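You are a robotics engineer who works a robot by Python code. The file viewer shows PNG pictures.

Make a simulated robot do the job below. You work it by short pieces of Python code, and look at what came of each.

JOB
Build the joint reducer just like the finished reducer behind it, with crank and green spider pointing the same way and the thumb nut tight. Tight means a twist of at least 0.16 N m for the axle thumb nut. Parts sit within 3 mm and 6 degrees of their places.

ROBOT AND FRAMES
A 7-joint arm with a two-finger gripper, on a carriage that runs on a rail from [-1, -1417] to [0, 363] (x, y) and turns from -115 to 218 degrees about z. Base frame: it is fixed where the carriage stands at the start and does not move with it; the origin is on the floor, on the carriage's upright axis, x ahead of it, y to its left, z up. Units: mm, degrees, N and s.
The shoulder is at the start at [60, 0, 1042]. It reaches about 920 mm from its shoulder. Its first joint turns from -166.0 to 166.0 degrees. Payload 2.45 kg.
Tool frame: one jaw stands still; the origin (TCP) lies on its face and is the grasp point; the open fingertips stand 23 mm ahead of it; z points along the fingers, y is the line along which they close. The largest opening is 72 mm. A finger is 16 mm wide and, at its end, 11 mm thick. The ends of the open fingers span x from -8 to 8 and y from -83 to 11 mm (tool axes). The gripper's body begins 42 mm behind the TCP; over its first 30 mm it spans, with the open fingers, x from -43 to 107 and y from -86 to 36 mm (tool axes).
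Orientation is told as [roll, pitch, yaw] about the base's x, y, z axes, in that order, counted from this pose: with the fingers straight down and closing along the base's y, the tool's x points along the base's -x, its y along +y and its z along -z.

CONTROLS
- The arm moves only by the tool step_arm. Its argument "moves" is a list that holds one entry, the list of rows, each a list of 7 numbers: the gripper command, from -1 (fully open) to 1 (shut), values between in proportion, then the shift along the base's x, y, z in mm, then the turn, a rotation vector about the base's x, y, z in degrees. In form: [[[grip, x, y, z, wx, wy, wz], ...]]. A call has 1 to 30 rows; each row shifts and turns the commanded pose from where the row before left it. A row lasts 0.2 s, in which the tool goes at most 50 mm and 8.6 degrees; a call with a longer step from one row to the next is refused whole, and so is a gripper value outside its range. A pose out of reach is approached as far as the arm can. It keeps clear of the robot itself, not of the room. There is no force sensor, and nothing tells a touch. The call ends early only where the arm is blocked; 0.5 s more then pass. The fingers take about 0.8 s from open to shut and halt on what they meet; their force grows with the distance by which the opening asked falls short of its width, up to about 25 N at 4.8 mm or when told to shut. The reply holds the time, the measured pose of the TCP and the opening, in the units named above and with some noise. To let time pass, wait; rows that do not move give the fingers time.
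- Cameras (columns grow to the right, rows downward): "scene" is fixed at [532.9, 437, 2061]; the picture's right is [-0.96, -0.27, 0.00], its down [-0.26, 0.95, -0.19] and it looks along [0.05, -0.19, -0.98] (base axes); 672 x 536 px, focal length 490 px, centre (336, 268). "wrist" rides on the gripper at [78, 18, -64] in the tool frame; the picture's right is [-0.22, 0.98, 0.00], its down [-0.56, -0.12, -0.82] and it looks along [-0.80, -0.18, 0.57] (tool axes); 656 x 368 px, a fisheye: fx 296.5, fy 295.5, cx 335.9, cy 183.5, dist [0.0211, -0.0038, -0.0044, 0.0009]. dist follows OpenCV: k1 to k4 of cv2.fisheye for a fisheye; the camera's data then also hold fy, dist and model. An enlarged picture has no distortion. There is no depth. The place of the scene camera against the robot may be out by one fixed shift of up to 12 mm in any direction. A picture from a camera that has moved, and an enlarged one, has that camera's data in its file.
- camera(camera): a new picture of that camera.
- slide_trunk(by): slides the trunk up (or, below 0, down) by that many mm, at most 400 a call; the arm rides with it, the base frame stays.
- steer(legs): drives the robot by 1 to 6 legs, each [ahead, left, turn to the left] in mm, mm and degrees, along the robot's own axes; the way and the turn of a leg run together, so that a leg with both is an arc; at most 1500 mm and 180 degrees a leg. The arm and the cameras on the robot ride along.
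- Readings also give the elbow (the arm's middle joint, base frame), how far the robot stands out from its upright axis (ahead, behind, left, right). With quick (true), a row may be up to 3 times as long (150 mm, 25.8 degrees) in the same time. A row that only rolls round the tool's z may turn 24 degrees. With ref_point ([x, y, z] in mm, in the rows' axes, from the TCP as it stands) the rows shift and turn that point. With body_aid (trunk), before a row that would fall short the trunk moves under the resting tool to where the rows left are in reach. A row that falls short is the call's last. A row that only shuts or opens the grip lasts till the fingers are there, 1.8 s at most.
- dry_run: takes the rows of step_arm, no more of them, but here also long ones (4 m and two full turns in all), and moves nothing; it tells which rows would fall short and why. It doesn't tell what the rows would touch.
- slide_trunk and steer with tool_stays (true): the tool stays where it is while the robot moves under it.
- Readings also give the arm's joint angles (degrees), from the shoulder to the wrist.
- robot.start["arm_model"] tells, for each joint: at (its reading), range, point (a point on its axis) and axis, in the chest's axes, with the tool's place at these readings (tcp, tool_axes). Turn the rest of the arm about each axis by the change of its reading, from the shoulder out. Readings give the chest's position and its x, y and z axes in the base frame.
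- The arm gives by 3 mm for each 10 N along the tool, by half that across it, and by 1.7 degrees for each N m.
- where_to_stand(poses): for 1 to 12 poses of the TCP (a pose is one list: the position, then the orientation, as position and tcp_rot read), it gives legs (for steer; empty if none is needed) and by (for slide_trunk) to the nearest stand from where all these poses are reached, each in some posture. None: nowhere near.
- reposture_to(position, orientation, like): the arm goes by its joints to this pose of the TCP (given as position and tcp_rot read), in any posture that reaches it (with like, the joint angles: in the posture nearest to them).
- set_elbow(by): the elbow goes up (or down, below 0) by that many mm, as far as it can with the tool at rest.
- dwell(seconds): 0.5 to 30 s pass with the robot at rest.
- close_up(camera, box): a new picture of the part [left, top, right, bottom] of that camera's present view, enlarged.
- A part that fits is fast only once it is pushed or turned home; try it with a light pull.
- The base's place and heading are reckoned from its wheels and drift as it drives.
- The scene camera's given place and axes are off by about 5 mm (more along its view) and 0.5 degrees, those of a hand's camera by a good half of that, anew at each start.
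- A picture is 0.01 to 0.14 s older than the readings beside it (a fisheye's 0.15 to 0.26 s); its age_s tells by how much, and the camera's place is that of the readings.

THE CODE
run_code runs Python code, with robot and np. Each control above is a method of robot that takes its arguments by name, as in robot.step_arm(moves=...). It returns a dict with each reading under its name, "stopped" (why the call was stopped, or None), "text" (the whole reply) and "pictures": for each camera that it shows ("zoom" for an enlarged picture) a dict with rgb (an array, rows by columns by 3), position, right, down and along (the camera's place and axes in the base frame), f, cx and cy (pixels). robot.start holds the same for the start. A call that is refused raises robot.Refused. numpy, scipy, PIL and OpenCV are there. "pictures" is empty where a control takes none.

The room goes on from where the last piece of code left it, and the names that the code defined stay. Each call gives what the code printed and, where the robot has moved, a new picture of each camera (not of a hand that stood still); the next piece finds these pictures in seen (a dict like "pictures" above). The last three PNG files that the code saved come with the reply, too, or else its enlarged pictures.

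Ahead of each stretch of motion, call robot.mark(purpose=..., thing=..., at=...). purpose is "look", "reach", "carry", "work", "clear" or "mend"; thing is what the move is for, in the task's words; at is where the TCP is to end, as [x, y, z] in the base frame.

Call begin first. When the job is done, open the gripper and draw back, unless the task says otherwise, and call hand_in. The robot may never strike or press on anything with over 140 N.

Request:
begin()

```text
The code runs in /workdir/runs/start0.
t: 0.0
position: [451.3, -142.7, 1300.5]
tcp_rot: [0.1, -0.1, 0.0]
width: 71.8
joint angles: [18.6, 8.0, -1.4, 81.2, -35.7, 110.6, -55.9]
elbow: [148.6, -33.1, 1441.0]
trunk travel left (down, up): [-525.0, 65.0]
robot x, y, heading: [0.1, 1.5, 0.0]
stands out: [517.0, 228.0, 573.0, 1627.0]
chest position: [-0.5, 0.8, 1042.9]
chest axes: [[1.0, 0.0, 0.0], [0.0, 1.0, 0.0], [0.0, 0.0, 1.0]]
at 0 s; pictures: scene, wrist
```

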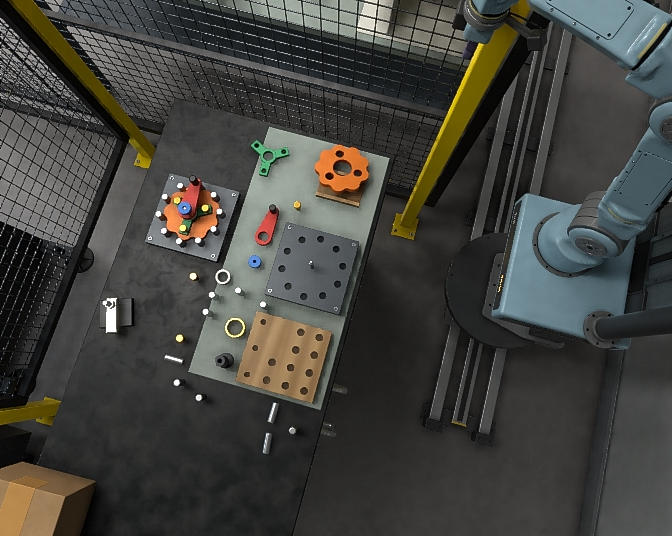

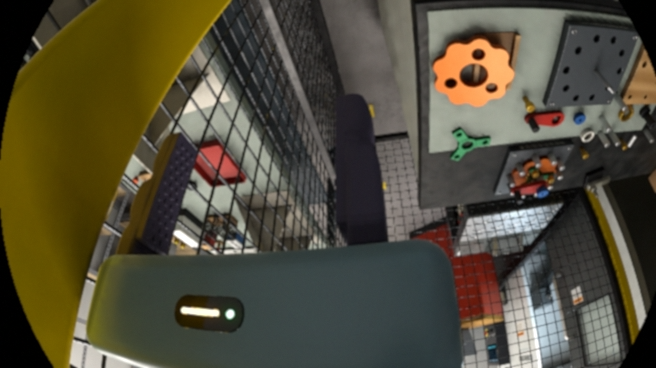

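```python
from PIL import Image
import os, json
print(robot.start.keys())
for k,v in robot.start.items():
    if k not in('pictures',): print(k, v)
for c,p in robot.start['pictures'].items():
    print(c,{k:v for k,v in p.items() if k!='rgb'})
z1=robot.close_up(camera='scene',box=[135,160,247,272])
z2=robot.close_up(camera='scene',box=[240,125,400,270])
z3=robot.close_up(camera='scene',box=[150,250,350,460])
print(z1['text'])
print({k:v for k,v in z1['pictures']['zoom'].items() if k!='rgb'}, z1['pictures']['zoom']['rgb'].shape)
```

```text
dict_keys(['stopped', 'text', 't', 'position', 'tcp_rot', 'width', 'joint angles', 'elbow', 'trunk travel left (down, up)', 'robot x, y, heading', 'stands out', 'chest position', 'chest axes', 'pictures', 'arm_model'])
stopped None
text t: 0.0
position: [451.3, -142.7, 1300.5]
tcp_rot: [0.1, -0.1, 0.0]
width: 71.8
joint angles: [18.6, 8.0, -1.4, 81.2, -35.7, 110.6, -55.9]
elbow: [148.6, -33.1, 1441.0]
trunk travel left (down, up): [-525.0, 65.0]
robot x, y, heading: [0.1, 1.5, 0.0]
stands out: [517.0, 228.0, 573.0, 1627.0]
chest position: [-0.5, 0.8, 1042.9]
chest axes: [[1.0, 0.0, 0.0], [0.0, 1.0, 0.0], [0.0, 0.0, 1.0]]
t 0.0
position [451.3, -142.7, 1300.5]
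tcp_rot [0.1, -0.1, 0.0]
width 71.8
joint angles [18.6, 8.0, -1.4, 81.2, -35.7, 110.6, -55.9]
elbow [148.6, -33.1, 1441.0]
trunk travel left (down, up) [-525.0, 65.0]
robot x, y, heading [0.1, 1.5, 0.0]
stands out [517.0, 228.0, 573.0, 1627.0]
chest position [-0.5, 0.8, 1042.9]
chest axes [[1.0, 0.0, 0.0], [0.0, 1.0, 0.0], [0.0, 0.0, 1.0]]
arm_model {'at': [18.64, 7.99, -1.39, 81.23, -35.65, 110.61, -55.85], 'range': [[-164.0, 164.0], [-84.0, 118.0], [-147.0, 147.0], [2.0, 147.0], [-164.0, 164.0], [-164.0, 164.0], [-172.0, 172.0]], 'point': [[60.0, 0.0, -168.4], [60.0, 0.0, 0.0], [76.0, -5.4, 120.6], [149.0, -31.0, 396.6], [246.0, -66.2, 436.3], [453.1, -141.6, 439.4], [453.1, -141.6, 369.4]], 'axis': [[0.0, 0.0, -1.0], [0.3197, 0.9475, 0.0], [0.1316, -0.0444, 0.9903], [0.3423, 0.9396, -0.0034], [0.9395, -0.3423, 0.0138], [0.7167, 0.4859, -0.5002], [0.0001, -0.0001, -1.0]], 'slides': [False, False, False, False, False, False, False], 'tcp': [453.1, -141.6, 257.8], 'tool_axes': [[-1.0, 0.0001, -0.0001], [0.0001, 1.0, -0.0001], [0.0001, -0.0001, -1.0]]}
scene {'position': array([ 532.9,  437. , 2061. ]), 'right': array([-0.9635, -0.2677,  0.    ]), 'down': array([-0.2626,  0.9453, -0.1934]), 'along': array([ 0.0518, -0.1864, -0.9811]), 'f': 490.3, 'cx': 336.0, 'cy': 268.0, 'age_s': 0.07}
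wrist {'position': array([ 374.7, -124.8, 1363. ]), 'right': array([ 0.2178,  0.976 , -0.    ]), 'down': array([ 0.5592, -0.1247,  0.8196]), 'along': array([ 0.7999, -0.1786, -0.573 ]), 'f': 296.5, 'cx': 335.9, 'cy': 183.5, 'fy': 295.5, 'dist': array([ 0.0211, -0.0038, -0.0044,  0.0009]), 'model': 'fisheye', 'age_s': 0.205}
4.79 times; it has an f, cx and cy of its own
{'position': array([ 532.9,  437. , 2061. ]), 'right': array([-0.9635, -0.2677,  0.    ]), 'down': array([-0.2626,  0.9453, -0.1934]), 'along': array([ 0.0518, -0.1864, -0.9811]), 'f': 2346.4, 'cx': 1029.9, 'cy': 516.9, 'age_s': 0.07} (536, 672, 3)
at 0 s; pictures: 002_zoom.png, 003_zoom.png, 004_zoom.png
```

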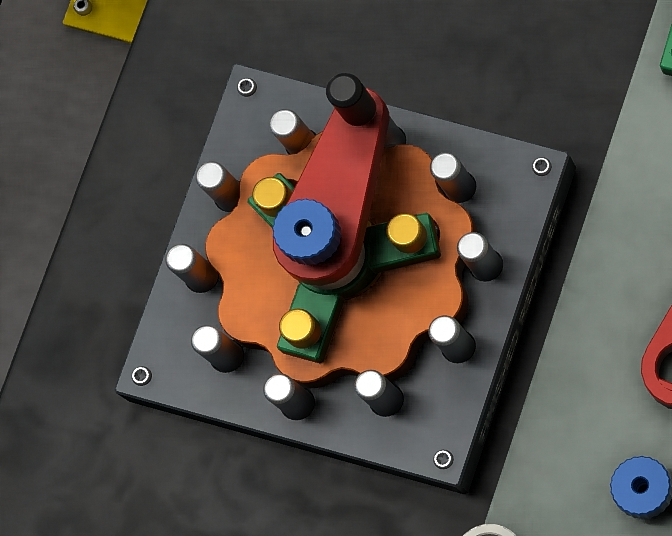

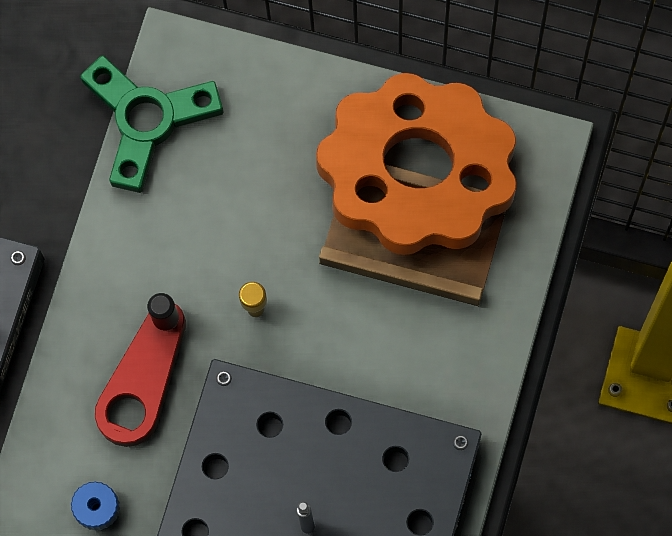

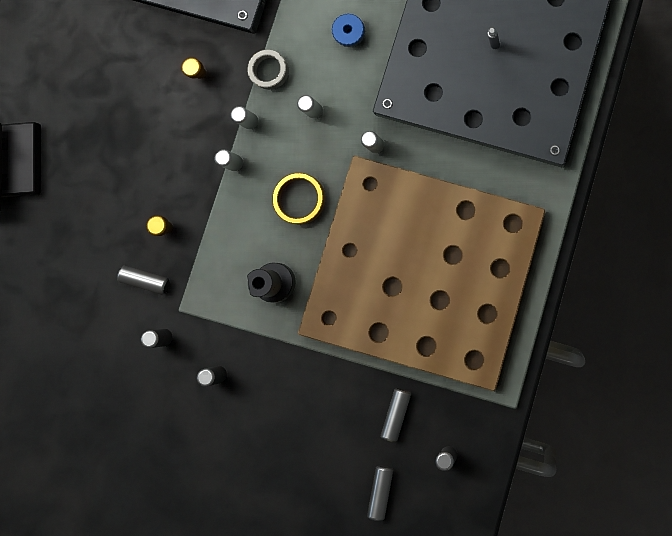

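```python
import cv2
Z={}
def zoom(name,cx,cy,w=112,cam='scene'):
    h=w*536/672 if cam=='scene' else w*368/656
    r=robot.close_up(camera=cam,box=[cx-w/2,cy-h/2,cx+w/2,cy+h/2])
    p=r['pictures']['zoom']; Z[name]=p
    return p
p=zoom('a',226,345,70); print({k:v for k,v in p.items() if k!='rgb'},p['rgb'].shape)
p=zoom('b',228,285,90)
p=zoom('c',272,228,90)
```

```text
{'position': array([ 532.9,  437. , 2061. ]), 'right': array([-0.9635, -0.2677,  0.    ]), 'down': array([-0.2626,  0.9453, -0.1934]), 'along': array([ 0.0518, -0.1864, -0.9811]), 'f': 4706.8, 'cx': 1392.0, 'cy': -471.2, 'age_s': 0.07} (536, 672, 3)
at 0 s; pictures: 005_zoom.png, 006_zoom.png, 007_zoom.png
```

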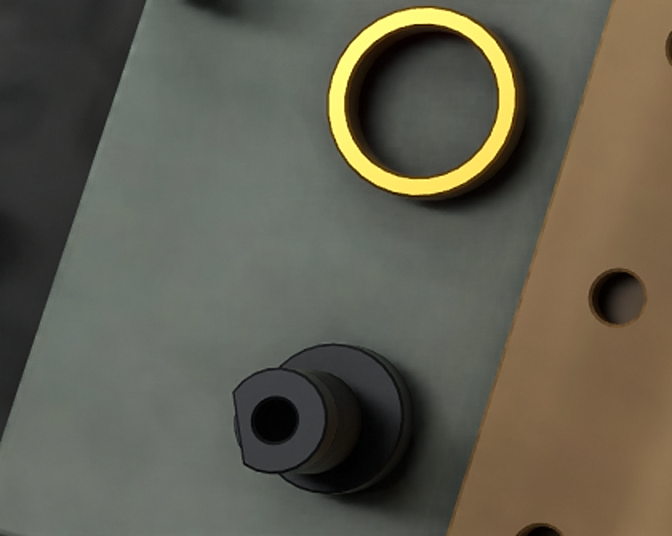

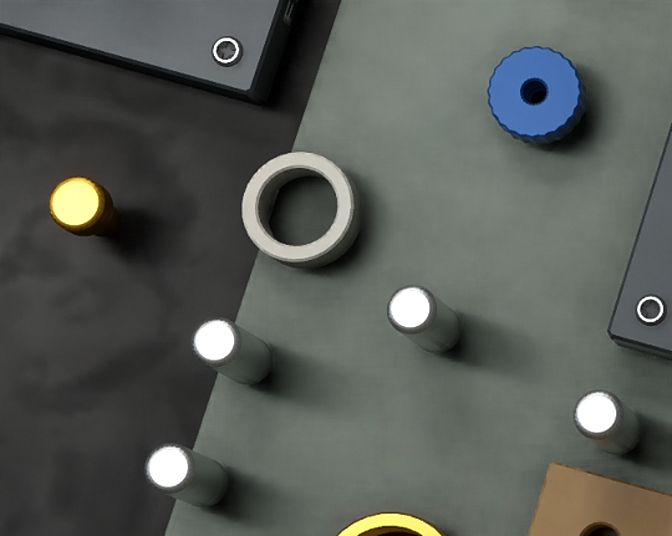

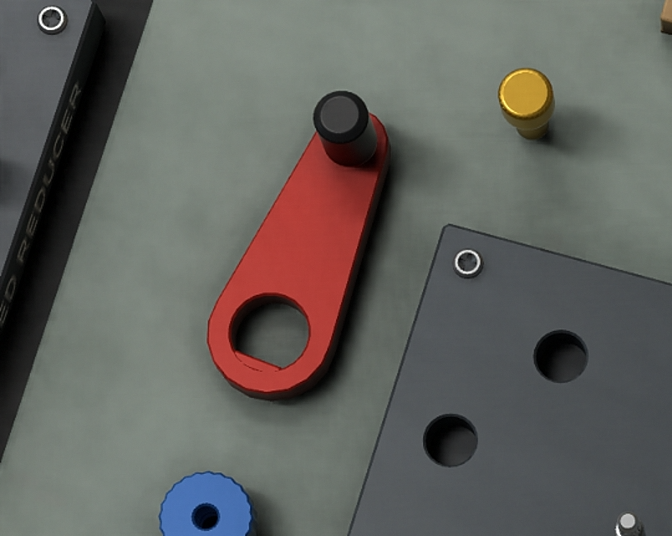

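```python
p=zoom('d',190,208,70)
p=zoom('e',312,268,125)
p=zoom('f',342,175,90)
```

```text
at 0 s; pictures: 008_zoom.png, 009_zoom.png, 010_zoom.png
```

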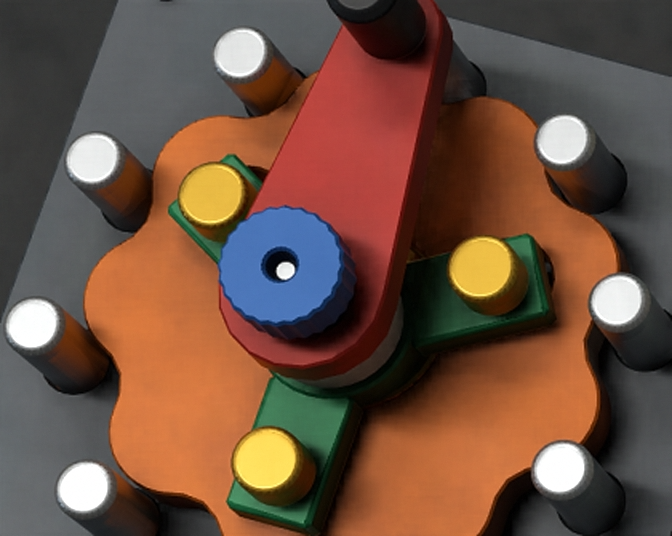

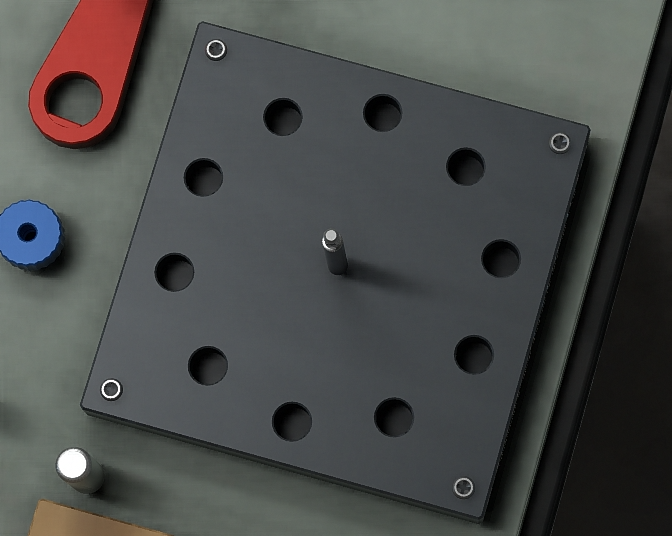

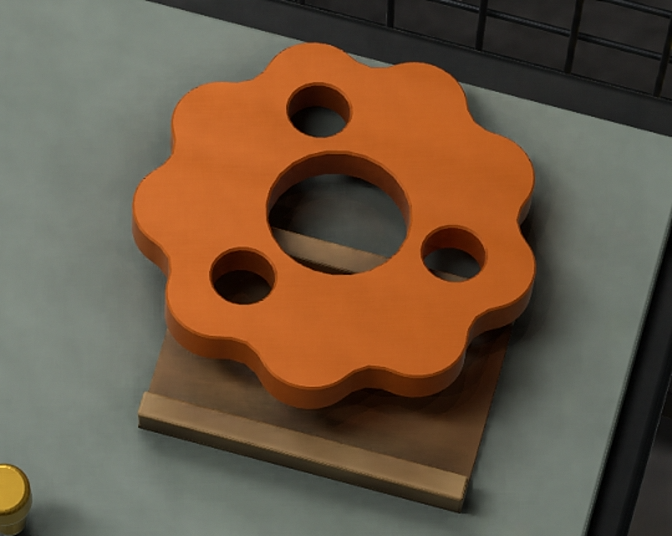

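```python
p=zoom('w1',535,175,110,'wrist')
p=zoom('w2',480,75,170,'wrist')
p=zoom('w3',595,115,120,'wrist')
```

```text
at 0 s; pictures: 011_zoom.png, 012_zoom.png, 013_zoom.png
```

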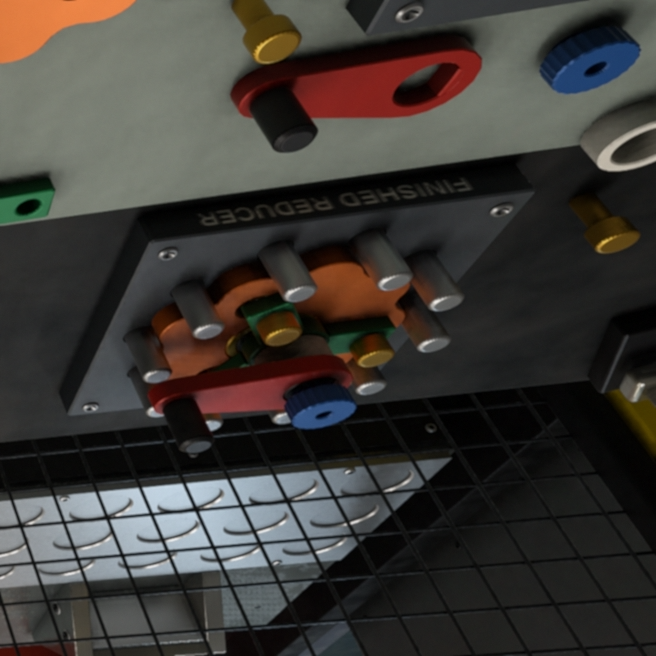

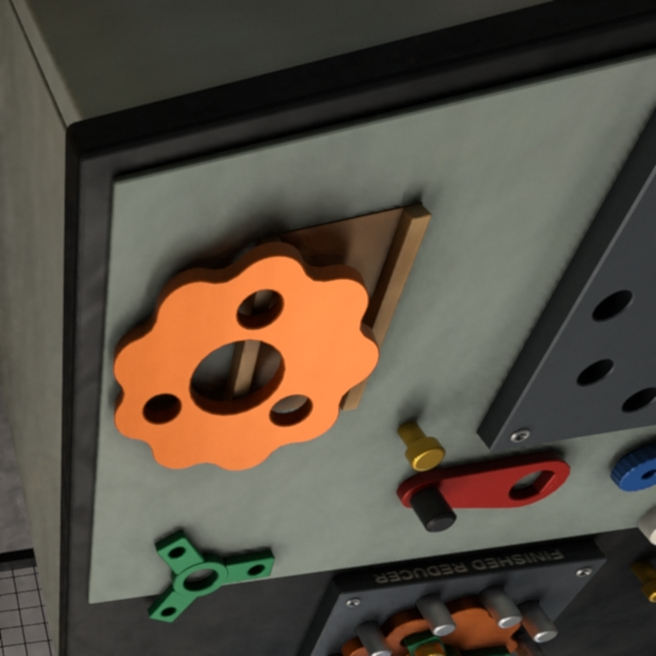

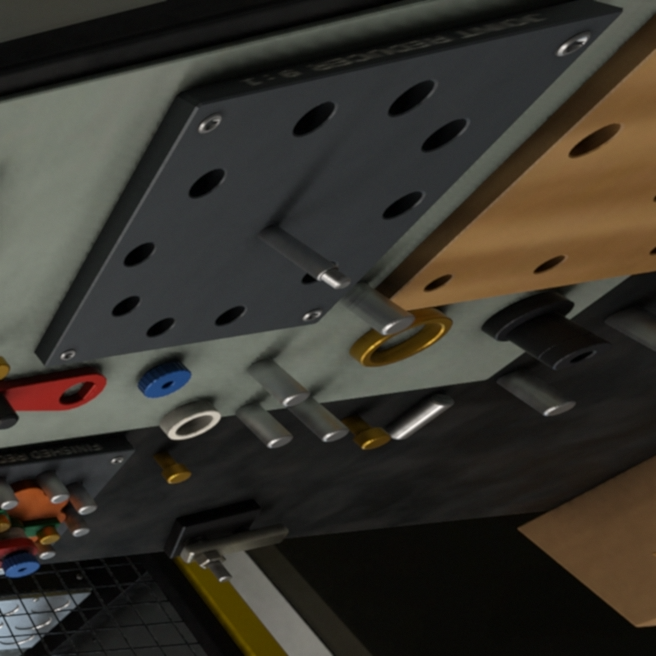

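```python
np.set_printoptions(precision=1,suppress=True,linewidth=160)
def ray(p,u,v):
    if p.get('model')=='fisheye':
        K=np.array([[p['f'],0,p['cx']],[0,p['fy'],p['cy']],[0,0,1.]])
        x=(u-p['cx'])/p['f']; y=(v-p['cy'])/p['fy']
        td=np.hypot(x,y); k=p['dist']; t=td
        for i in range(20):
            f=t*(1+k[0]*t**2+k[1]*t**4+k[2]*t**6+k[3]*t**8)-td
            df=1+3*k[0]*t**2+5*k[1]*t**4+7*k[2]*t**6+9*k[3]*t**8
            t-=f/df
        s=np.sin(t)/td if td>1e-9 else 1
        d=x*s*np.array(p['right'])+y*s*np.array(p['down'])+np.cos(t)*np.array(p['along'])
    else:
        d=(u-p['cx'])/p['f']*np.array(p['right'])+(v-p['cy'])/p['f']*np.array(p['down'])+np.array(p['along'])
    return np.array(p['position'],float),d/np.linalg.norm(d)
def proj(p,X):
    X=np.atleast_2d(np.array(X,float))-np.array(p['position'])
    x=X@np.array(p['right']);y=X@np.array(p['down']);z=X@np.array(p['along'])
    if p.get('model')=='fisheye':
        r=np.hypot(x,y);t=np.arctan2(r,z);k=p['dist']
        td=t*(1+k[0]*t**2+k[1]*t**4+k[2]*t**6+k[3]*t**8)
        s=td/np.maximum(r,1e-9)
        return np.stack([p['cx']+p['f']*x*s,p['cy']+p['fy']*y*s],1)
    return np.stack([p['cx']+p['f']*x/z,p['cy']+p['f']*y/z],1)
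def onz(p,u,v,z):
    o,d=ray(p,u,v); return o+d*(z-o[2])/d[2]
def tri(*obs):
    A=np.zeros((3,3));b=np.zeros(3);R=[]
    for p,u,v in obs:
        o,d=ray(p,u,v);M=np.eye(3)-np.outer(d,d);A+=M;b+=M@o;R.append((o,M))
    X=np.linalg.solve(A,b)
    return X,[round(float(np.linalg.norm(M@(X-o))),1) for o,M in R]
Z['z1']=z1['pictures']['zoom'];Z['z2']=z2['pictures']['zoom'];Z['z3']=z3['pictures']['zoom']
print(Z['w3']['rgb'].shape,{k:v for k,v in Z['w3'].items() if k!='rgb'})
print('screw1',tri((Z['e'],560,142),(Z['w3'],209,124)))
print('screw2',tri((Z['e'],463,487),(Z['w3'],572,45)))
print('screw3',tri((Z['e'],111,389),(Z['w3'],312,316)))
print('screw4',tri((Z['e'],215,48),(Z['w3'],68,355)))
print('axle top',tri((Z['e'],331,236),(Z['w3'],342,283)))
print('pin top',tri((Z['e'],73,463),(Z['w3'],397,326)))
print('nut top',tri((Z['e'],27,232),(Z['w1'],596,69)))
print('m screw',tri((Z['z1'],541,166),(Z['w1'],168,254)))
print('m screw',tri((Z['z1'],443,459),(Z['w1'],501,210)))
print('m screw',tri((Z['z1'],246,87),(Z['w1'],91,407)))
print('m nut top',tri((Z['d'],280,265),(Z['w1'],323,413)))
print('m knob top',tri((Z['z1'],344,91),(Z['w1'],196,445)))
print('knob top',tri((Z['c'],340,116),(Z['w1'],293,138)))
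print('ypin top',tri((Z['c'],525,93),(Z['w1'],274,46)))
print('ypin2 top',tri((Z['b'],76,202),(Z['w1'],616,240)))
print('m ypin',tri((Z['d'],482,268),(Z['w1'],281,333)))
print('m ypin',tri((Z['d'],268,461),(Z['w1'],375,356)))
print('m pin',tri((Z['d'],618,300),(Z['w1'],299,293)))
print('m pin',tri((Z['d'],562,140),(Z['w1'],207,329)))
print('m pin',tri((Z['d'],560,467),(Z['w1'],396,281)))
print('disc c',tri((Z['f'],338,212),(Z['w2'],237,377)))
print('disc h',tri((Z['f'],319,109),(Z['w2'],162,408)))
print('disc h',tri((Z['f'],454,253),(Z['w2'],261,309)))
print('disc h',tri((Z['f'],243,275),(Z['w2'],291,410)))
print('spider c',tri((Z['z2'],144,113),(Z['w2'],201,577)))
print('cam top',tri((Z['a'],274,419),(Z['w3'],583,356)))
print('mat corner',tri((Z['z2'],592,122),(Z['w2'],116,181)))
print('mat corner',tri((Z['z2'],149,8),(Z['w2'],89,603)))
```

```text
(656, 656, 3) {'position': array([ 374.7, -124.8, 1363. ]), 'right': array([ 0.2,  1. , -0. ]), 'down': array([ 0.6, -0.1,  0.8]), 'along': array([ 0.8, -0.2, -0.6]), 'f': 570.0, 'cx': -450.4, 'cy': 545.1, 'age_s': 0.205}
screw1 (array([ 563. ,  179.1, 1018.9]), [1.8, 1.8])
screw2 (array([ 563.6,  324.9, 1017.1]), [1.5, 1.5])
screw3 (array([ 709.1,  325.4, 1017.4]), [2.4, 2.4])
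screw4 (array([ 708.6,  179.8, 1018.4]), [3.3, 3.3])
axle top (array([ 635.7,  252.2, 1072.8]), [2.5, 2.5])
pin top (array([ 711.3,  359.5, 1036.9]), [2.7, 2.7])
nut top (array([ 761.1,  273. , 1013. ]), [3.2, 3.2])
m screw (array([ 851.4,  140.3, 1011.7]), [4.0, 4.0])
m screw (array([ 851.9,  285.7, 1010.8]), [3.5, 3.5])
m screw (array([ 997.6,  140.9, 1011.2]), [4.6, 4.6])
m nut top (array([ 925. ,  213.1, 1070.8]), [4.5, 4.5])
m knob top (array([ 924.6,  150.5, 1081.4]), [3.9, 3.9])
knob top (array([ 754.5,  151.4, 1032.4]), [3.6, 3.6])
ypin top (array([ 705.1,  128.4, 1027.8]), [3.2, 3.2])
ypin2 top (array([ 876.6,  341.4, 1019.5]), [4.0, 4.0])
m ypin (array([ 892.9,  194.4, 1040.1]), [4.5, 4.5])
m ypin (array([ 924.8,  250. , 1040.5]), [4.3, 4.3])
m pin (array([ 862.1,  192.2, 1037.5]), [4.0, 4.0])
m pin (array([ 886.4,  159.7, 1036.5]), [4.4, 4.4])
m pin (array([ 862. ,  233.2, 1037.8]), [4.3, 4.3])
disc c (array([ 632.7,   17.1, 1023.9]), [3.8, 3.8])
disc h (array([ 647.9,  -15.8, 1017.7]), [3.7, 3.7])
disc h (array([ 596. ,   20.5, 1025.8]), [3.1, 3.1])
disc h (array([ 654.4,   46. , 1029.5]), [3.5, 3.5])
spider c (array([ 805.3,   29.7, 1007.7]), [5.2, 5.2])
cam top (array([ 761.2,  494.4, 1042.3]), [3.2, 3.2])
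mat corner (array([ 537.1,  -43.5, 1002.6]), [3.2, 3.2])
mat corner (array([826.5, -43.2, 998.5]), [4.0, 4.0])
at 0 s; pictures: none, as the robot has not moved
```

```python
np.set_printoptions(precision=2,suppress=True,linewidth=160)
S=robot.start['pictures']['scene']
p=zoom('g',185,372,100)
p=zoom('h',278,425,100)
p=zoom('i',272,160,80)
z3p=Z['z3']
for n,(u,v,z) in dict(p1=(305,103,1040),p2=(238,114,1040),p3=(222,158,1040),p4=(369,139,1040),p5=(149,339,1037),p6=(205,377,1037),p7=(444,461,1037),
   l1a=(119,274,1004),l1b=(166,287,1004),l2a=(402,392,1004),l2b=(390,441,1004),l3a=(383,468,1004),l3b=(376,519,1004),y2=(191,67,1024),y3=(156,225,1024),ring=(297,197,1010),spacer=(266,68,1012),cam=(259,283,1044),nut=(347,29,1013),
   w1=(354,157,1012),w2=(545,209,1012),w3=(495,390,1012),w4=(299,333,1012)).items():
    print(n,onz(z3p,u,v,z))
for n,(u,v,z) in dict(post=(404,226,0),post2=(143,160,0),t1=(392,157,997),t2=(176,99,997),t3=(293,535,997),clamp=(115,315,1020),box=(96,481,1100)).items():
    print(n,onz(S,u,v,z))
```

```text
p1 [ 772.89  344.5  1040.  ]
p2 [ 823.22  367.98 1040.  ]
p3 [ 824.4   405.94 1040.  ]
p4 [ 713.26  358.87 1040.  ]
p5 [ 835.47  558.68 1037.  ]
p6 [ 783.06  574.58 1037.  ]
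p7 [ 582.41  584.95 1037.  ]
l1a [ 886.51  519.45 1004.  ]
l1b [ 845.42  519.05 1004.  ]
l2a [ 632.37  547.22 1004.  ]
l2b [ 630.59  586.56 1004.  ]
l3a [ 629.92  608.08 1004.  ]
l3b [ 623.87  646.93 1004.  ]
y2 [ 878.46  339.57 1024.  ]
y3 [ 863.71  472.31 1024.  ]
ring [ 762.18  419.25 1010.  ]
spacer [ 820.65  322.16 1012.  ]
cam [ 763.06  493.09 1044.  ]
nut [ 764.11  271.46 1013.  ]
w1 [ 725.86  374.61 1012.  ]
w2 [ 559.65  373.47 1012.  ]
w3 [ 559.45  524.7  1012.  ]
w4 [ 726.28  524.3  1012.  ]
post [ 406.12 -213.66    0.  ]
post2 [1606.58 -198.21    0.  ]
t1 [534.27 -52.23 997.  ]
t2 [1064.34  -57.36  997.  ]
t3 [526.34 781.59 997.  ]
clamp [1012.89  462.91 1020.  ]
box [ 902.23  757.57 1100.  ]
at 0 s; pictures: 014_zoom.png, 015_zoom.png, 016_zoom.png
```

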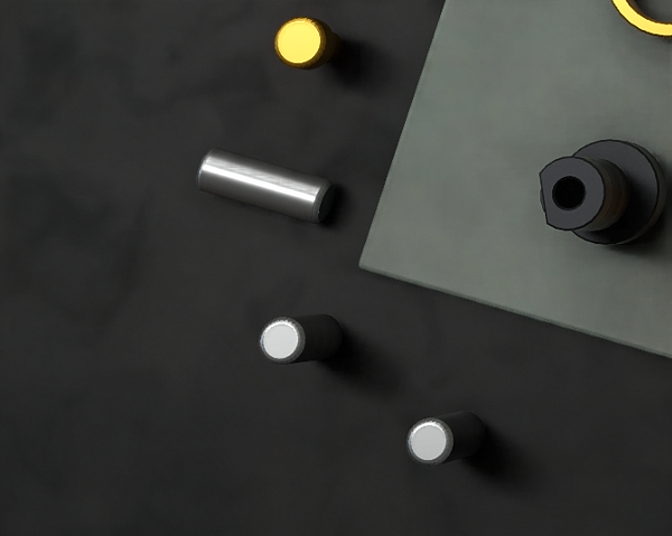

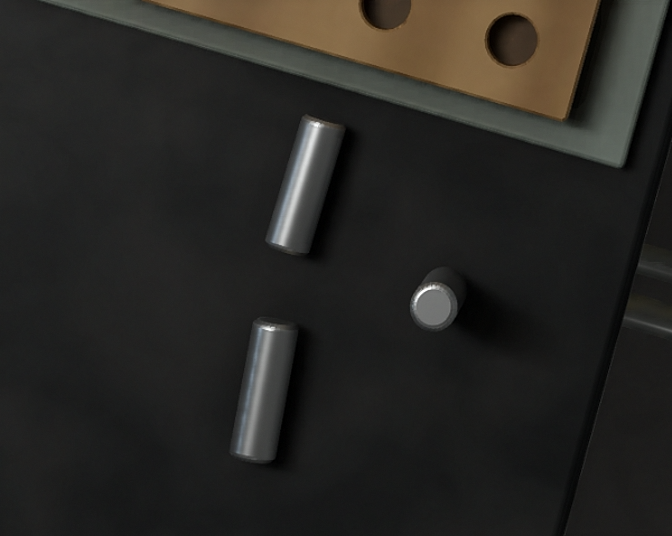

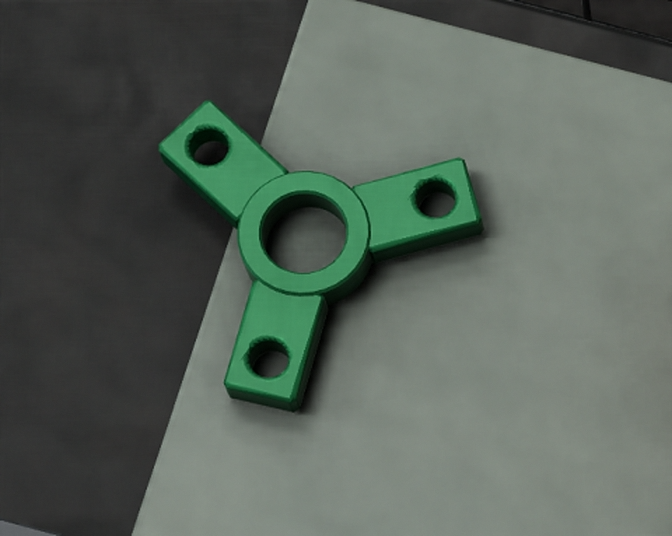

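```python
from scipy.spatial.transform import Rotation as Rot
from scipy.optimize import least_squares
AM=robot.start['arm_model']
R0=np.diag([-1.,1,-1])
def rpy2R(r): return Rot.from_euler('xyz',r,degrees=True).as_matrix()@R0
def R2rpy(R): return Rot.from_matrix(R@R0.T).as_euler('xyz',degrees=True)
def rz(a): return Rot.from_euler('z',a,degrees=True).as_matrix()
def ry(a): return Rot.from_euler('y',a,degrees=True).as_matrix()
def rx(a): return Rot.from_euler('x',a,degrees=True).as_matrix()
AX=[np.array(a)/np.linalg.norm(a) for a in AM['axis']];PT=[np.array(a) for a in AM['point']]
LO=np.array(AM['range'])[:,0];HI=np.array(AM['range'])[:,1]
TA=Rot.from_matrix(np.array(AM['tool_axes']).T).as_matrix()
def fk(q,chest=(0,0,1042.9),hd=0,full=False):
    R=np.eye(3);t=np.zeros(3);pts=[]
    for i in range(7):
        pts.append(R@PT[i]+t)
        Ri=Rot.from_rotvec(AX[i]*np.radians(q[i]-AM['at'][i])).as_matrix()
        t=t+R@(PT[i]-Ri@PT[i]);R=R@Ri
    C=rz(hd)
    p=C@(R@np.array(AM['tcp'])+t)+chest
    if full: return p,C@R@TA,[C@x+chest for x in pts]
    return p,C@R@TA
def ik(p,R,q0,chest,hd=0,w=0.02):
    def f(q):
        pp,RR=fk(q,chest,hd)
        return np.r_[pp-p,np.degrees(Rot.from_matrix(RR@R.T).as_rotvec())*5,w*(q-q0)]
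    s=least_squares(f,np.clip(q0,LO+.1,HI-.1),bounds=(LO,HI))
    e=f(s.x);return s.x,np.linalg.norm(e[:3]),np.linalg.norm(e[3:6])/5
print(fk(robot.start['joint angles'],robot.start['chest position']))
for ps in ([[636,252,1050,0,0,0]],[[773,344,1050,0,0,0]],[[824,406,1050,0,0,0]],[[878,340,1040,0,0,0]],[[878,340,1040,0,-30,0]],[[835,558,1050,0,0,0]],[[866,519,1025,0,0,0]]):
    try:
        r=robot.where_to_stand(poses=ps);print(ps,r['text'])
    except Exception as e: print(e)
```

```text
(array([ 452.75, -140.8 , 1300.8 ]), array([[-1., -0.,  0.],
       [-0.,  1., -0.],
       [-0., -0., -1.]]))
[[636, 252, 1050, 0, 0, 0]] legs: [[0.1, 150.2, 0.0]]
by: 0.0
[[773, 344, 1050, 0, 0, 0]] legs: None
by: None
[[824, 406, 1050, 0, 0, 0]] legs: None
by: None
[[878, 340, 1040, 0, 0, 0]] legs: None
by: None
[[878, 340, 1040, 0, -30, 0]] legs: None
by: None
[[835, 558, 1050, 0, 0, 0]] legs: None
by: None
[[866, 519, 1025, 0, 0, 0]] legs: None
by: None
at 0 s; pictures: scene, wrist
```

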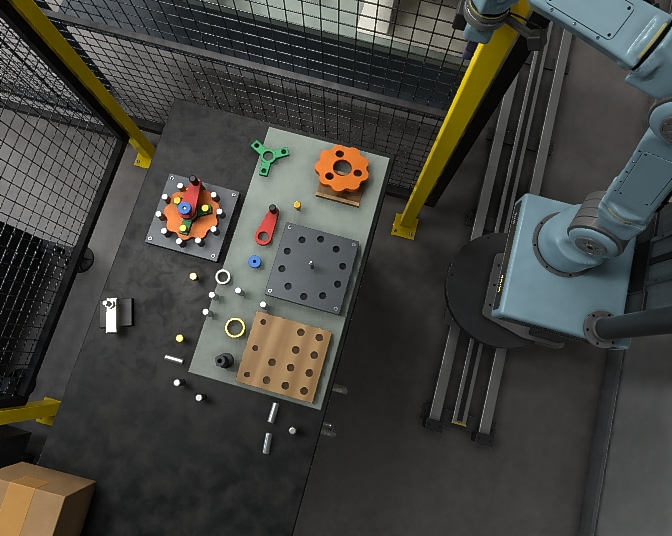

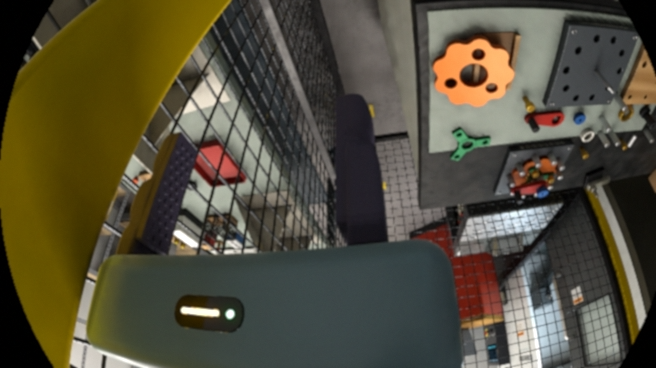

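```python
def toolR(az,tilt,flip):
    # fingers lean outward toward azimuth az by tilt; flip=0 camera on robot side, 180 camera on far side; other values roll about tool z
    return rz(az)@ry(-tilt)@rz(flip)@R0
for P in ([773,344,1050],[824,406,1050],[878,340,1040],[835,558,1050],[866,519,1025],[864,472,1040],[805,30,1025],[763,493,1050],[762,419,1025]):
    az=np.degrees(np.arctan2(P[1]-363,P[0]-60)) if P[1]>363 else 0
    out=[]
    for t in (0,10,20,30,40,50,60):
        R=toolR(az,t,180)
        r=robot.where_to_stand(poses=[list(map(float,P))+list(map(float,R2rpy(R)))])
        out.append((t,r.get('legs'),r.get('by')))
        if r.get('legs') is not None: break
    print(P,round(az,1),out[-1])
```

```text
[773, 344, 1050] 0 (20, [[0.1, 224.4, 0.0]], 0.0)
[824, 406, 1050] 3.2 (30, [[0.2, 360.7, 0.0]], 0.0)
[878, 340, 1040] 0 (50, [[0.2, 299.4, 0.0]], 0.0)
[835, 558, 1050] 14.1 (40, [[0.2, 360.7, 0.0], [0.0, 0.0, 15.0]], 0.0)
[866, 519, 1025] 11.0 (50, [[0.2, 360.7, 0.0]], 0.0)
[864, 472, 1040] 7.7 (50, [[0.2, 360.7, 0.0]], 0.0)
[805, 30, 1025] 0 (30, [], 0.0)
[763, 493, 1050] 10.5 (20, [[0.2, 360.7, 0.0]], 0.0)
[762, 419, 1025] 4.6 (10, [[0.2, 360.7, 0.0]], 0.0)
at 0 s; pictures: scene, wrist
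```

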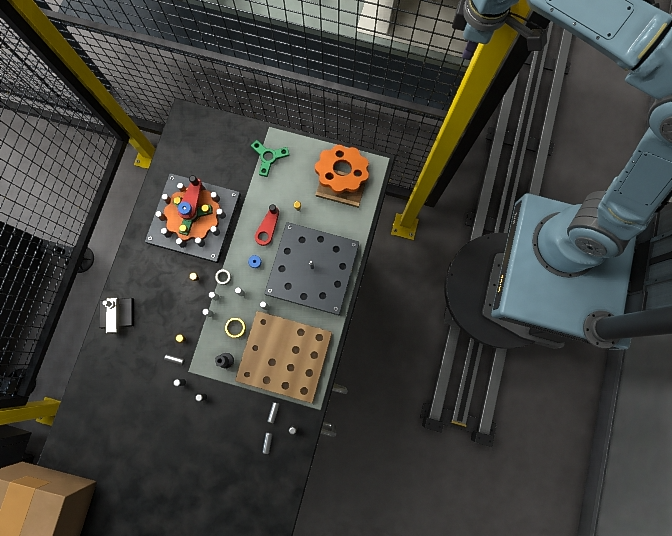

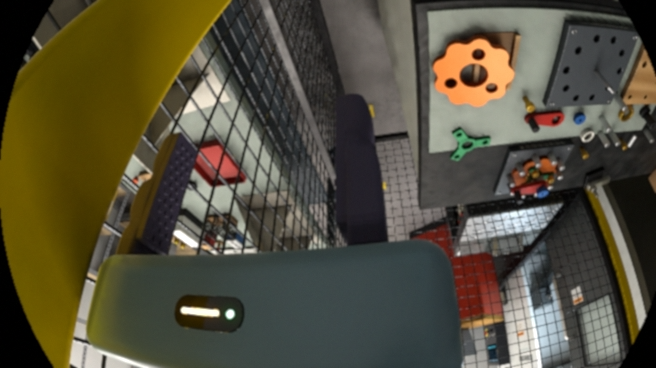

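```python
r=robot.camera(camera='wrist'); print(r['text'], r.keys())
W0=r['pictures']['wrist']
pf=zoom('ff',362,165,290,'wrist')
pm=zoom('mf',160,195,290,'wrist')
ph=zoom('hand',505,40,110)
def tcpT(r): return np.array(r['position'],float),rpy2R(r['tcp_rot'])
p0,Rt0=tcpT(robot.start)
for n,p in(('ff',pf),('mf',pm)):
    print(n,p['rgb'].shape,p['f'],p['cx'],p['cy'])
    for X in ([8,0,23],[-8,0,23],[8,11,23],[-8,11,23],[8,0,0],[8,11,0],[8,-72,23],[-8,-72,23],[8,-83,23],[8,-72,0],[-8,-72,0]):
        print(X,proj(p,p0+Rt0@np.array(X,float)))
```

```text
taken dict_keys(['stopped', 'text', 'taken', 'pictures'])
Traceback (most recent call last):
  File "code9", line 6, in <module>
    ph=zoom('hand',505,40,110)
  File "code2", line 6, in zoom
    r=robot.close_up(camera=cam,box=[cx-w/2,cy-h/2,cx+w/2,cy+h/2])
Refused: -3.8690476190476204 is not a number from 0 to 536
at 0 s; pictures: 066_zoom.png, 067_zoom.png
```

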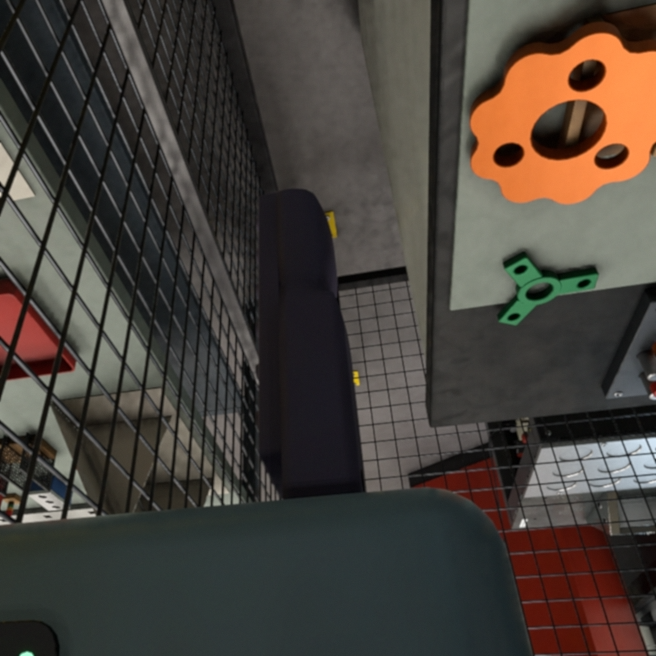

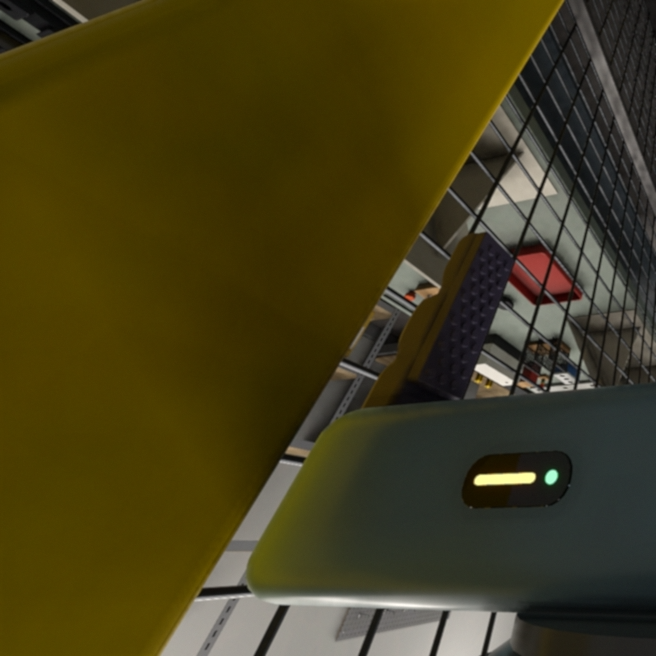

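```python
def tcpT(r): return np.array(r['position'],float),rpy2R(r['tcp_rot'])
p0,Rt0=tcpT(robot.start)
def show(p,name,pts=None,lines=None,gamma=1.0,scale=1,grid=0):
    im=(255*(p['rgb']/255.)**gamma).astype(np.uint8).copy()
    if scale!=1: im=cv2.resize(im,None,fx=scale,fy=scale,interpolation=cv2.INTER_CUBIC)
    def sp(u): return (int(round((u[0]*scale)*16)),int(round((u[1]*scale)*16)))
    if grid:
        for g in range(0,im.shape[1],grid*scale):
            cv2.line(im,(g,0),(g,8),(255,255,0),1);cv2.putText(im,str(g//scale),(g+2,18),0,.35,(255,255,0))
        for g in range(0,im.shape[0],grid*scale):
            cv2.line(im,(0,g),(8,g),(255,255,0),1);cv2.putText(im,str(g//scale),(10,g+4),0,.35,(255,255,0))
    for L in (lines or []):
        uv=proj(p,L)-0.5*0
        for a,b in zip(uv[:-1],uv[1:]):
            if np.abs(a).max()<5000 and np.abs(b).max()<5000: cv2.line(im,sp(a),sp(b),(0,255,255),1,cv2.LINE_AA,4)
    if pts is not None:
        for u in proj(p,pts):
            if np.abs(u).max()<5000: cv2.circle(im,sp(u),32,(255,0,0),-1,cv2.LINE_AA,4)
    Image.fromarray(im).save(name+'.png')
def boxl(x,y,z):
    L=[]
    for zz in z: L.append(np.array([[x[0],y[0],zz],[x[1],y[0],zz],[x[1],y[1],zz],[x[0],y[1],zz],[x[0],y[0],zz]],float))
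    for xx in x:
        for yy in y: L.append(np.array([[xx,yy,z[0]],[xx,yy,z[1]]],float))
    return L
FL=boxl((-8,8),(0,11),(23,-23))+boxl((-8,8),(-72,-83),(23,-23))
pf=zoom('ff',362,135,110,'wrist');pm=zoom('mf',172,170,140,'wrist')
show(pf,'o1',lines=[p0+l@Rt0.T for l in FL],gamma=0.55);show(pm,'o2',lines=[p0+l@Rt0.T for l in FL],gamma=0.55)
ph=zoom('hand',505,45,110);show(ph,'o3')
```

```text
at 0 s; pictures: o1.png, o2.png, o3.png
```

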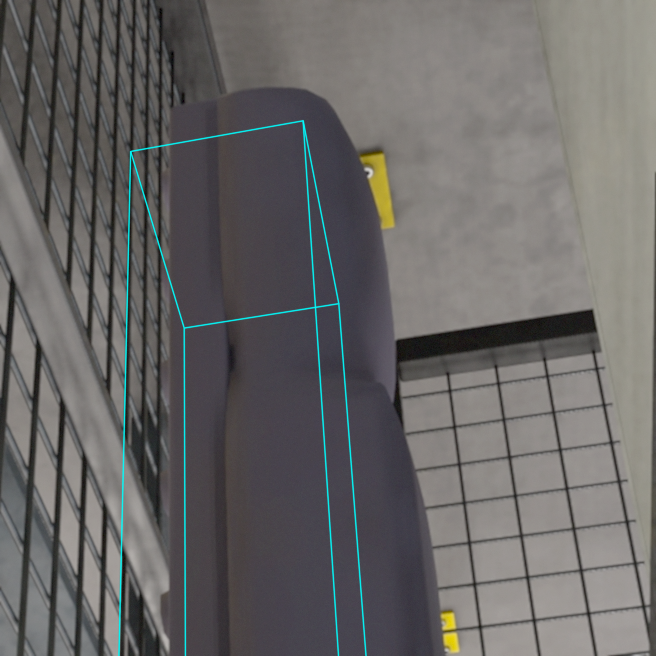

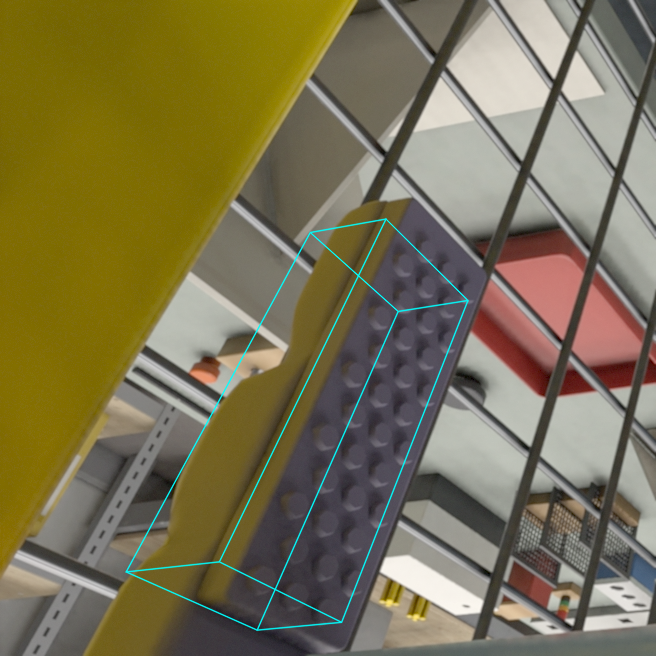

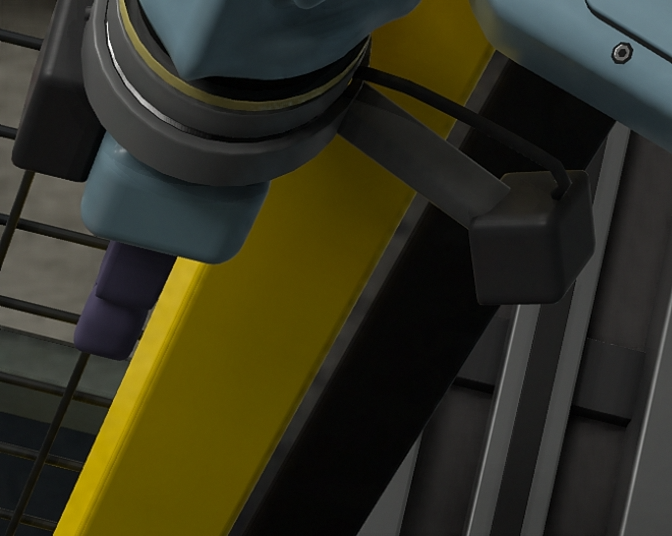

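```python
CH=np.array([0,262,1105.])
def ikplanar(p,R,chest=CH,q3=0,seed=None):
    best=None
    for s in ([seed] if seed is not None else [[0,50,q3,60,-20,70,0],[0,50,q3,60,-20,70,150],[0,50,q3,60,-20,70,-150],[0,50,q3,60,80,70,100],[0,50,q3,60,-120,70,-100]]):
        def f(x):
            q=np.r_[x[:2],q3,x[2:]];pp,RR=fk(q,chest)
            return np.r_[pp-p,np.degrees(Rot.from_matrix(RR@R.T).as_rotvec())*5]
        s=np.delete(np.array(s,float),2)
        o=least_squares(f,s,bounds=([-180,-90,1,-400,0,-400],[180,120,150,400,180,400]))
        if best is None or o.cost<best.cost-1e-6: best=o
        if o.cost<1e-4:break
    q=np.r_[best.x[:2],q3,best.x[2:]];q[4]=(q[4]+180)%360-180;q[6]=(q[6]+180)%360-180
    return q,np.sqrt(2*best.cost)
def tcp_for(G,R,g=(0,-7,15)): return np.array(G,float)-R@np.array(g,float)
def chk(n,G,az,t,fl,**k):
    R=toolR(az,t,fl);q,e=ikplanar(tcp_for(G,R),R,**k);print(n,az,t,fl,np.round(q),round(e,1))
for fl in (180,0):
  chk('p4',(713,359,1032),8,0,fl);chk('p1',(773,344,1032),6,15,fl);chk('p2',(823,368,1032),8,25,fl);chk('p6',(783,575,1032),23,30,fl);chk('p5',(835,558,1032),21,40,fl);chk('y3',(864,472,1022),15,40,fl);chk('y2',(878,340,1022),5,38,fl)
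  chk('l1',(855,519,1008),0,45,fl);chk('l3',(628,616,1008),98,40,fl);chk('l3',(625,640,1008),-82,30,fl)
  for az in (-90,-60,-30,0,30,60,90): chk('hole',(636,252,1036),az,35,fl)
```

```text
p4 8 0 180 [ -8.  53.   0.  60. -23.  79. 157.] 0.0
p1 6 15 180 [ -6.  54.   0.  58. -17.  62. 163.] 0.0
p2 8 25 180 [ -7.  59.   0.  50. -14.  54. 165.] 0.0
p6 23 30 180 [-23.  60.   0.  49. -12.  47. 168.] 0.0
p5 21 40 180 [-20.  65.   0.  43.  -9.  37. 169.] 0.0
y3 15 40 180 [-14.  65.   0.  43.  -8.  37. 169.] 0.0
y2 5 38 180 [ -5.  64.   0.  45. -10.  38. 170.] 0.0
l1 0 45 180 [ -21.   66.    0.   46.  -40.   33. -145.] 0.0
l3 98 40 180 [-21.  54.   0.  72.  31.  65.  56.] 0.0
l3 -82 30 180 [-41.  71.   0.  29. -65. 119. -96.] 0.0
hole -90 35 180 [-10.  43.   0.  87. -60.  75. -78.] 0.0
hole -60 35 180 [ -9.  36.   0. 101. -66.  49. -84.] 0.0
hole -30 35 180 [ -5.  32.   0. 110. -74.  24. -90.] 0.0
hole 0 35 180 [  2.  31.   0. 113.  37.   2. 140.] 0.0
hole 30 35 180 [  9.  33.   0. 108.  58.  27.  77.] 0.0
hole 60 35 180 [12. 38.  0. 97. 37. 53. 57.] 0.0
hole 90 35 180 [12. 45.  0. 82. 16. 78. 36.] 0.0
p4 8 0 0 [ -9.  53.   0.  60. -23.  79. -21.] 0.0
p1 6 15 0 [ -7.  54.   0.  58. -17.  62. -15.] 0.0
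p2 8 25 0 [ -8.  59.   0.  50. -14.  54. -14.] 0.0
p6 23 30 0 [-24.  60.   0.  49. -13.  47. -11.] 0.0
p5 21 40 0 [-21.  65.   0.  43. -10.  37.  -9.] 0.0
y3 15 40 0 [-15.  65.   0.  43. -10.  37.  -9.] 0.0
y2 5 38 0 [ -6.  64.   0.  45. -11.  38.  -8.] 0.0
l1 0 45 0 [-22.  68.   0.  43. -40.  35.  34.] 0.0
l3 98 40 0 [ -22.   52.    0.   76.   33.   63. -125.] 0.0
l3 -82 30 0 [-40.  79.   0.  12. -74. 132.  71.] 3.0
hole -90 35 0 [-10.  45.   0.  83. -60.  76.  99.] 0.0
hole -60 35 0 [-10.  38.   0.  98. -65.  51.  95.] 0.0
hole -30 35 0 [ -6.  33.   0. 108. -72.  25.  89.] 0.0
hole 0 35 0 [  0.  31.   0. 113.   7.   2.  -9.] 0.0
hole 30 35 0 [   7.   32.    0.  110.   61.   26. -104.] 0.0
hole 60 35 0 [  11.   37.    0.  100.   38.   51. -124.] 0.0
hole 90 35 0 [  12.   44.    0.   86.   17.   76. -145.] 0.0
at 0 s; pictures: none, as the robot has not moved
```

```python
p=zoom('e1',312,275,56);show(p,'o1',gamma=0.6)
p=zoom('e2',188,215,50);show(p,'o2',gamma=0.6)
p=zoom('e3',224,358,40);show(p,'o3',gamma=0.5)
```

```text
at 0 s; pictures: o1.png, o2.png, o3.png
```

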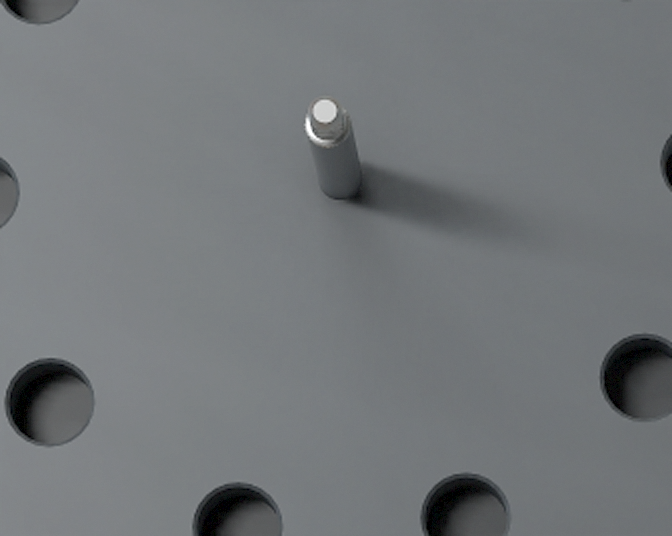

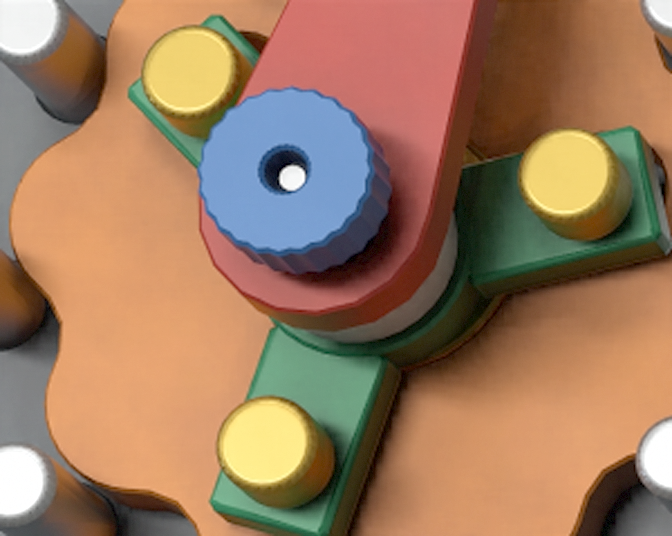

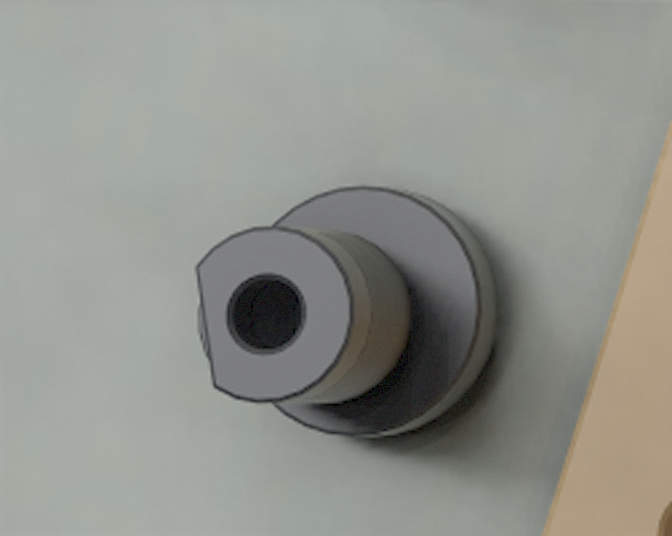

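```python
LOG=[]
def rd(r):
    global last
    last=r;LOG.append({k:v for k,v in r.items() if k not in('pictures','text')})
    print('t',r.get('t'),'pos',r['position'],'rot',r['tcp_rot'],'w',r['width'],'q',r['joint angles'],'chest',r['chest position'],'stop',r['stopped'])
    return r
VIEWS=[dict(name='v0',r=robot.start,pic=robot.start['pictures']['wrist'],z=[Z['w1'],Z['w2'],Z['w3']],stand=0)]
robot.mark(purpose='reach',thing='ring pin',at=[713,366,1047])
r=rd(robot.steer(legs=[[0.2,359,0]]));print(r['text'])
r=rd(robot.slide_trunk(by=58,tool_stays=True));print(r['text'])
```

```text
t 2.8 pos [452.0, 215.9, 1299.5] rot [0.0, 0.0, -0.3] w 71.8 q [18.6, 8.0, -1.4, 81.2, -35.7, 110.6, -55.9] chest [0.7, 360.9, 1041.9] stop None
t: 2.8
position: [452.0, 215.9, 1299.5]
tcp_rot: [0.0, 0.0, -0.3]
width: 71.8
joint angles: [18.6, 8.0, -1.4, 81.2, -35.7, 110.6, -55.9]
elbow: [150.5, 328.5, 1439.8]
trunk travel left (down, up): [-525.0, 65.0]
robot x, y, heading: [-2.3, 361.3, -0.3]
stands out: [517.0, 228.0, 239.0, 1988.0]
chest position: [0.7, 360.9, 1041.9]
chest axes: [[1.0, -0.0052, 0.0], [0.0052, 1.0, -0.0001], [0.0, 0.0001, 1.0]]
t 4.3 pos [452.1, 216.2, 1299.1] rot [0.0, 0.0, -0.3] w 71.8 q [18.8, 7.6, -1.1, 91.6, -29.3, 96.9, -49.4] chest [0.0, 360.8, 1098.5] stop None
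t: 4.3
position: [452.1, 216.2, 1299.1]
tcp_rot: [0.0, 0.0, -0.3]
width: 71.8
joint angles: [18.8, 7.6, -1.1, 91.6, -29.3, 96.9, -49.4]
elbow: [144.5, 328.7, 1495.5]
trunk travel left (down, up): [-583.0, 7.0]
robot x, y, heading: [-2.3, 361.5, -0.3]
stands out: [518.0, 228.0, 239.0, 1988.0]
chest position: [0.0, 360.8, 1098.5]
chest axes: [[1.0, -0.0052, 0.0], [0.0052, 1.0, 0.0], [0.0, 0.0, 1.0]]
at 4 s; pictures: scene, wrist
```

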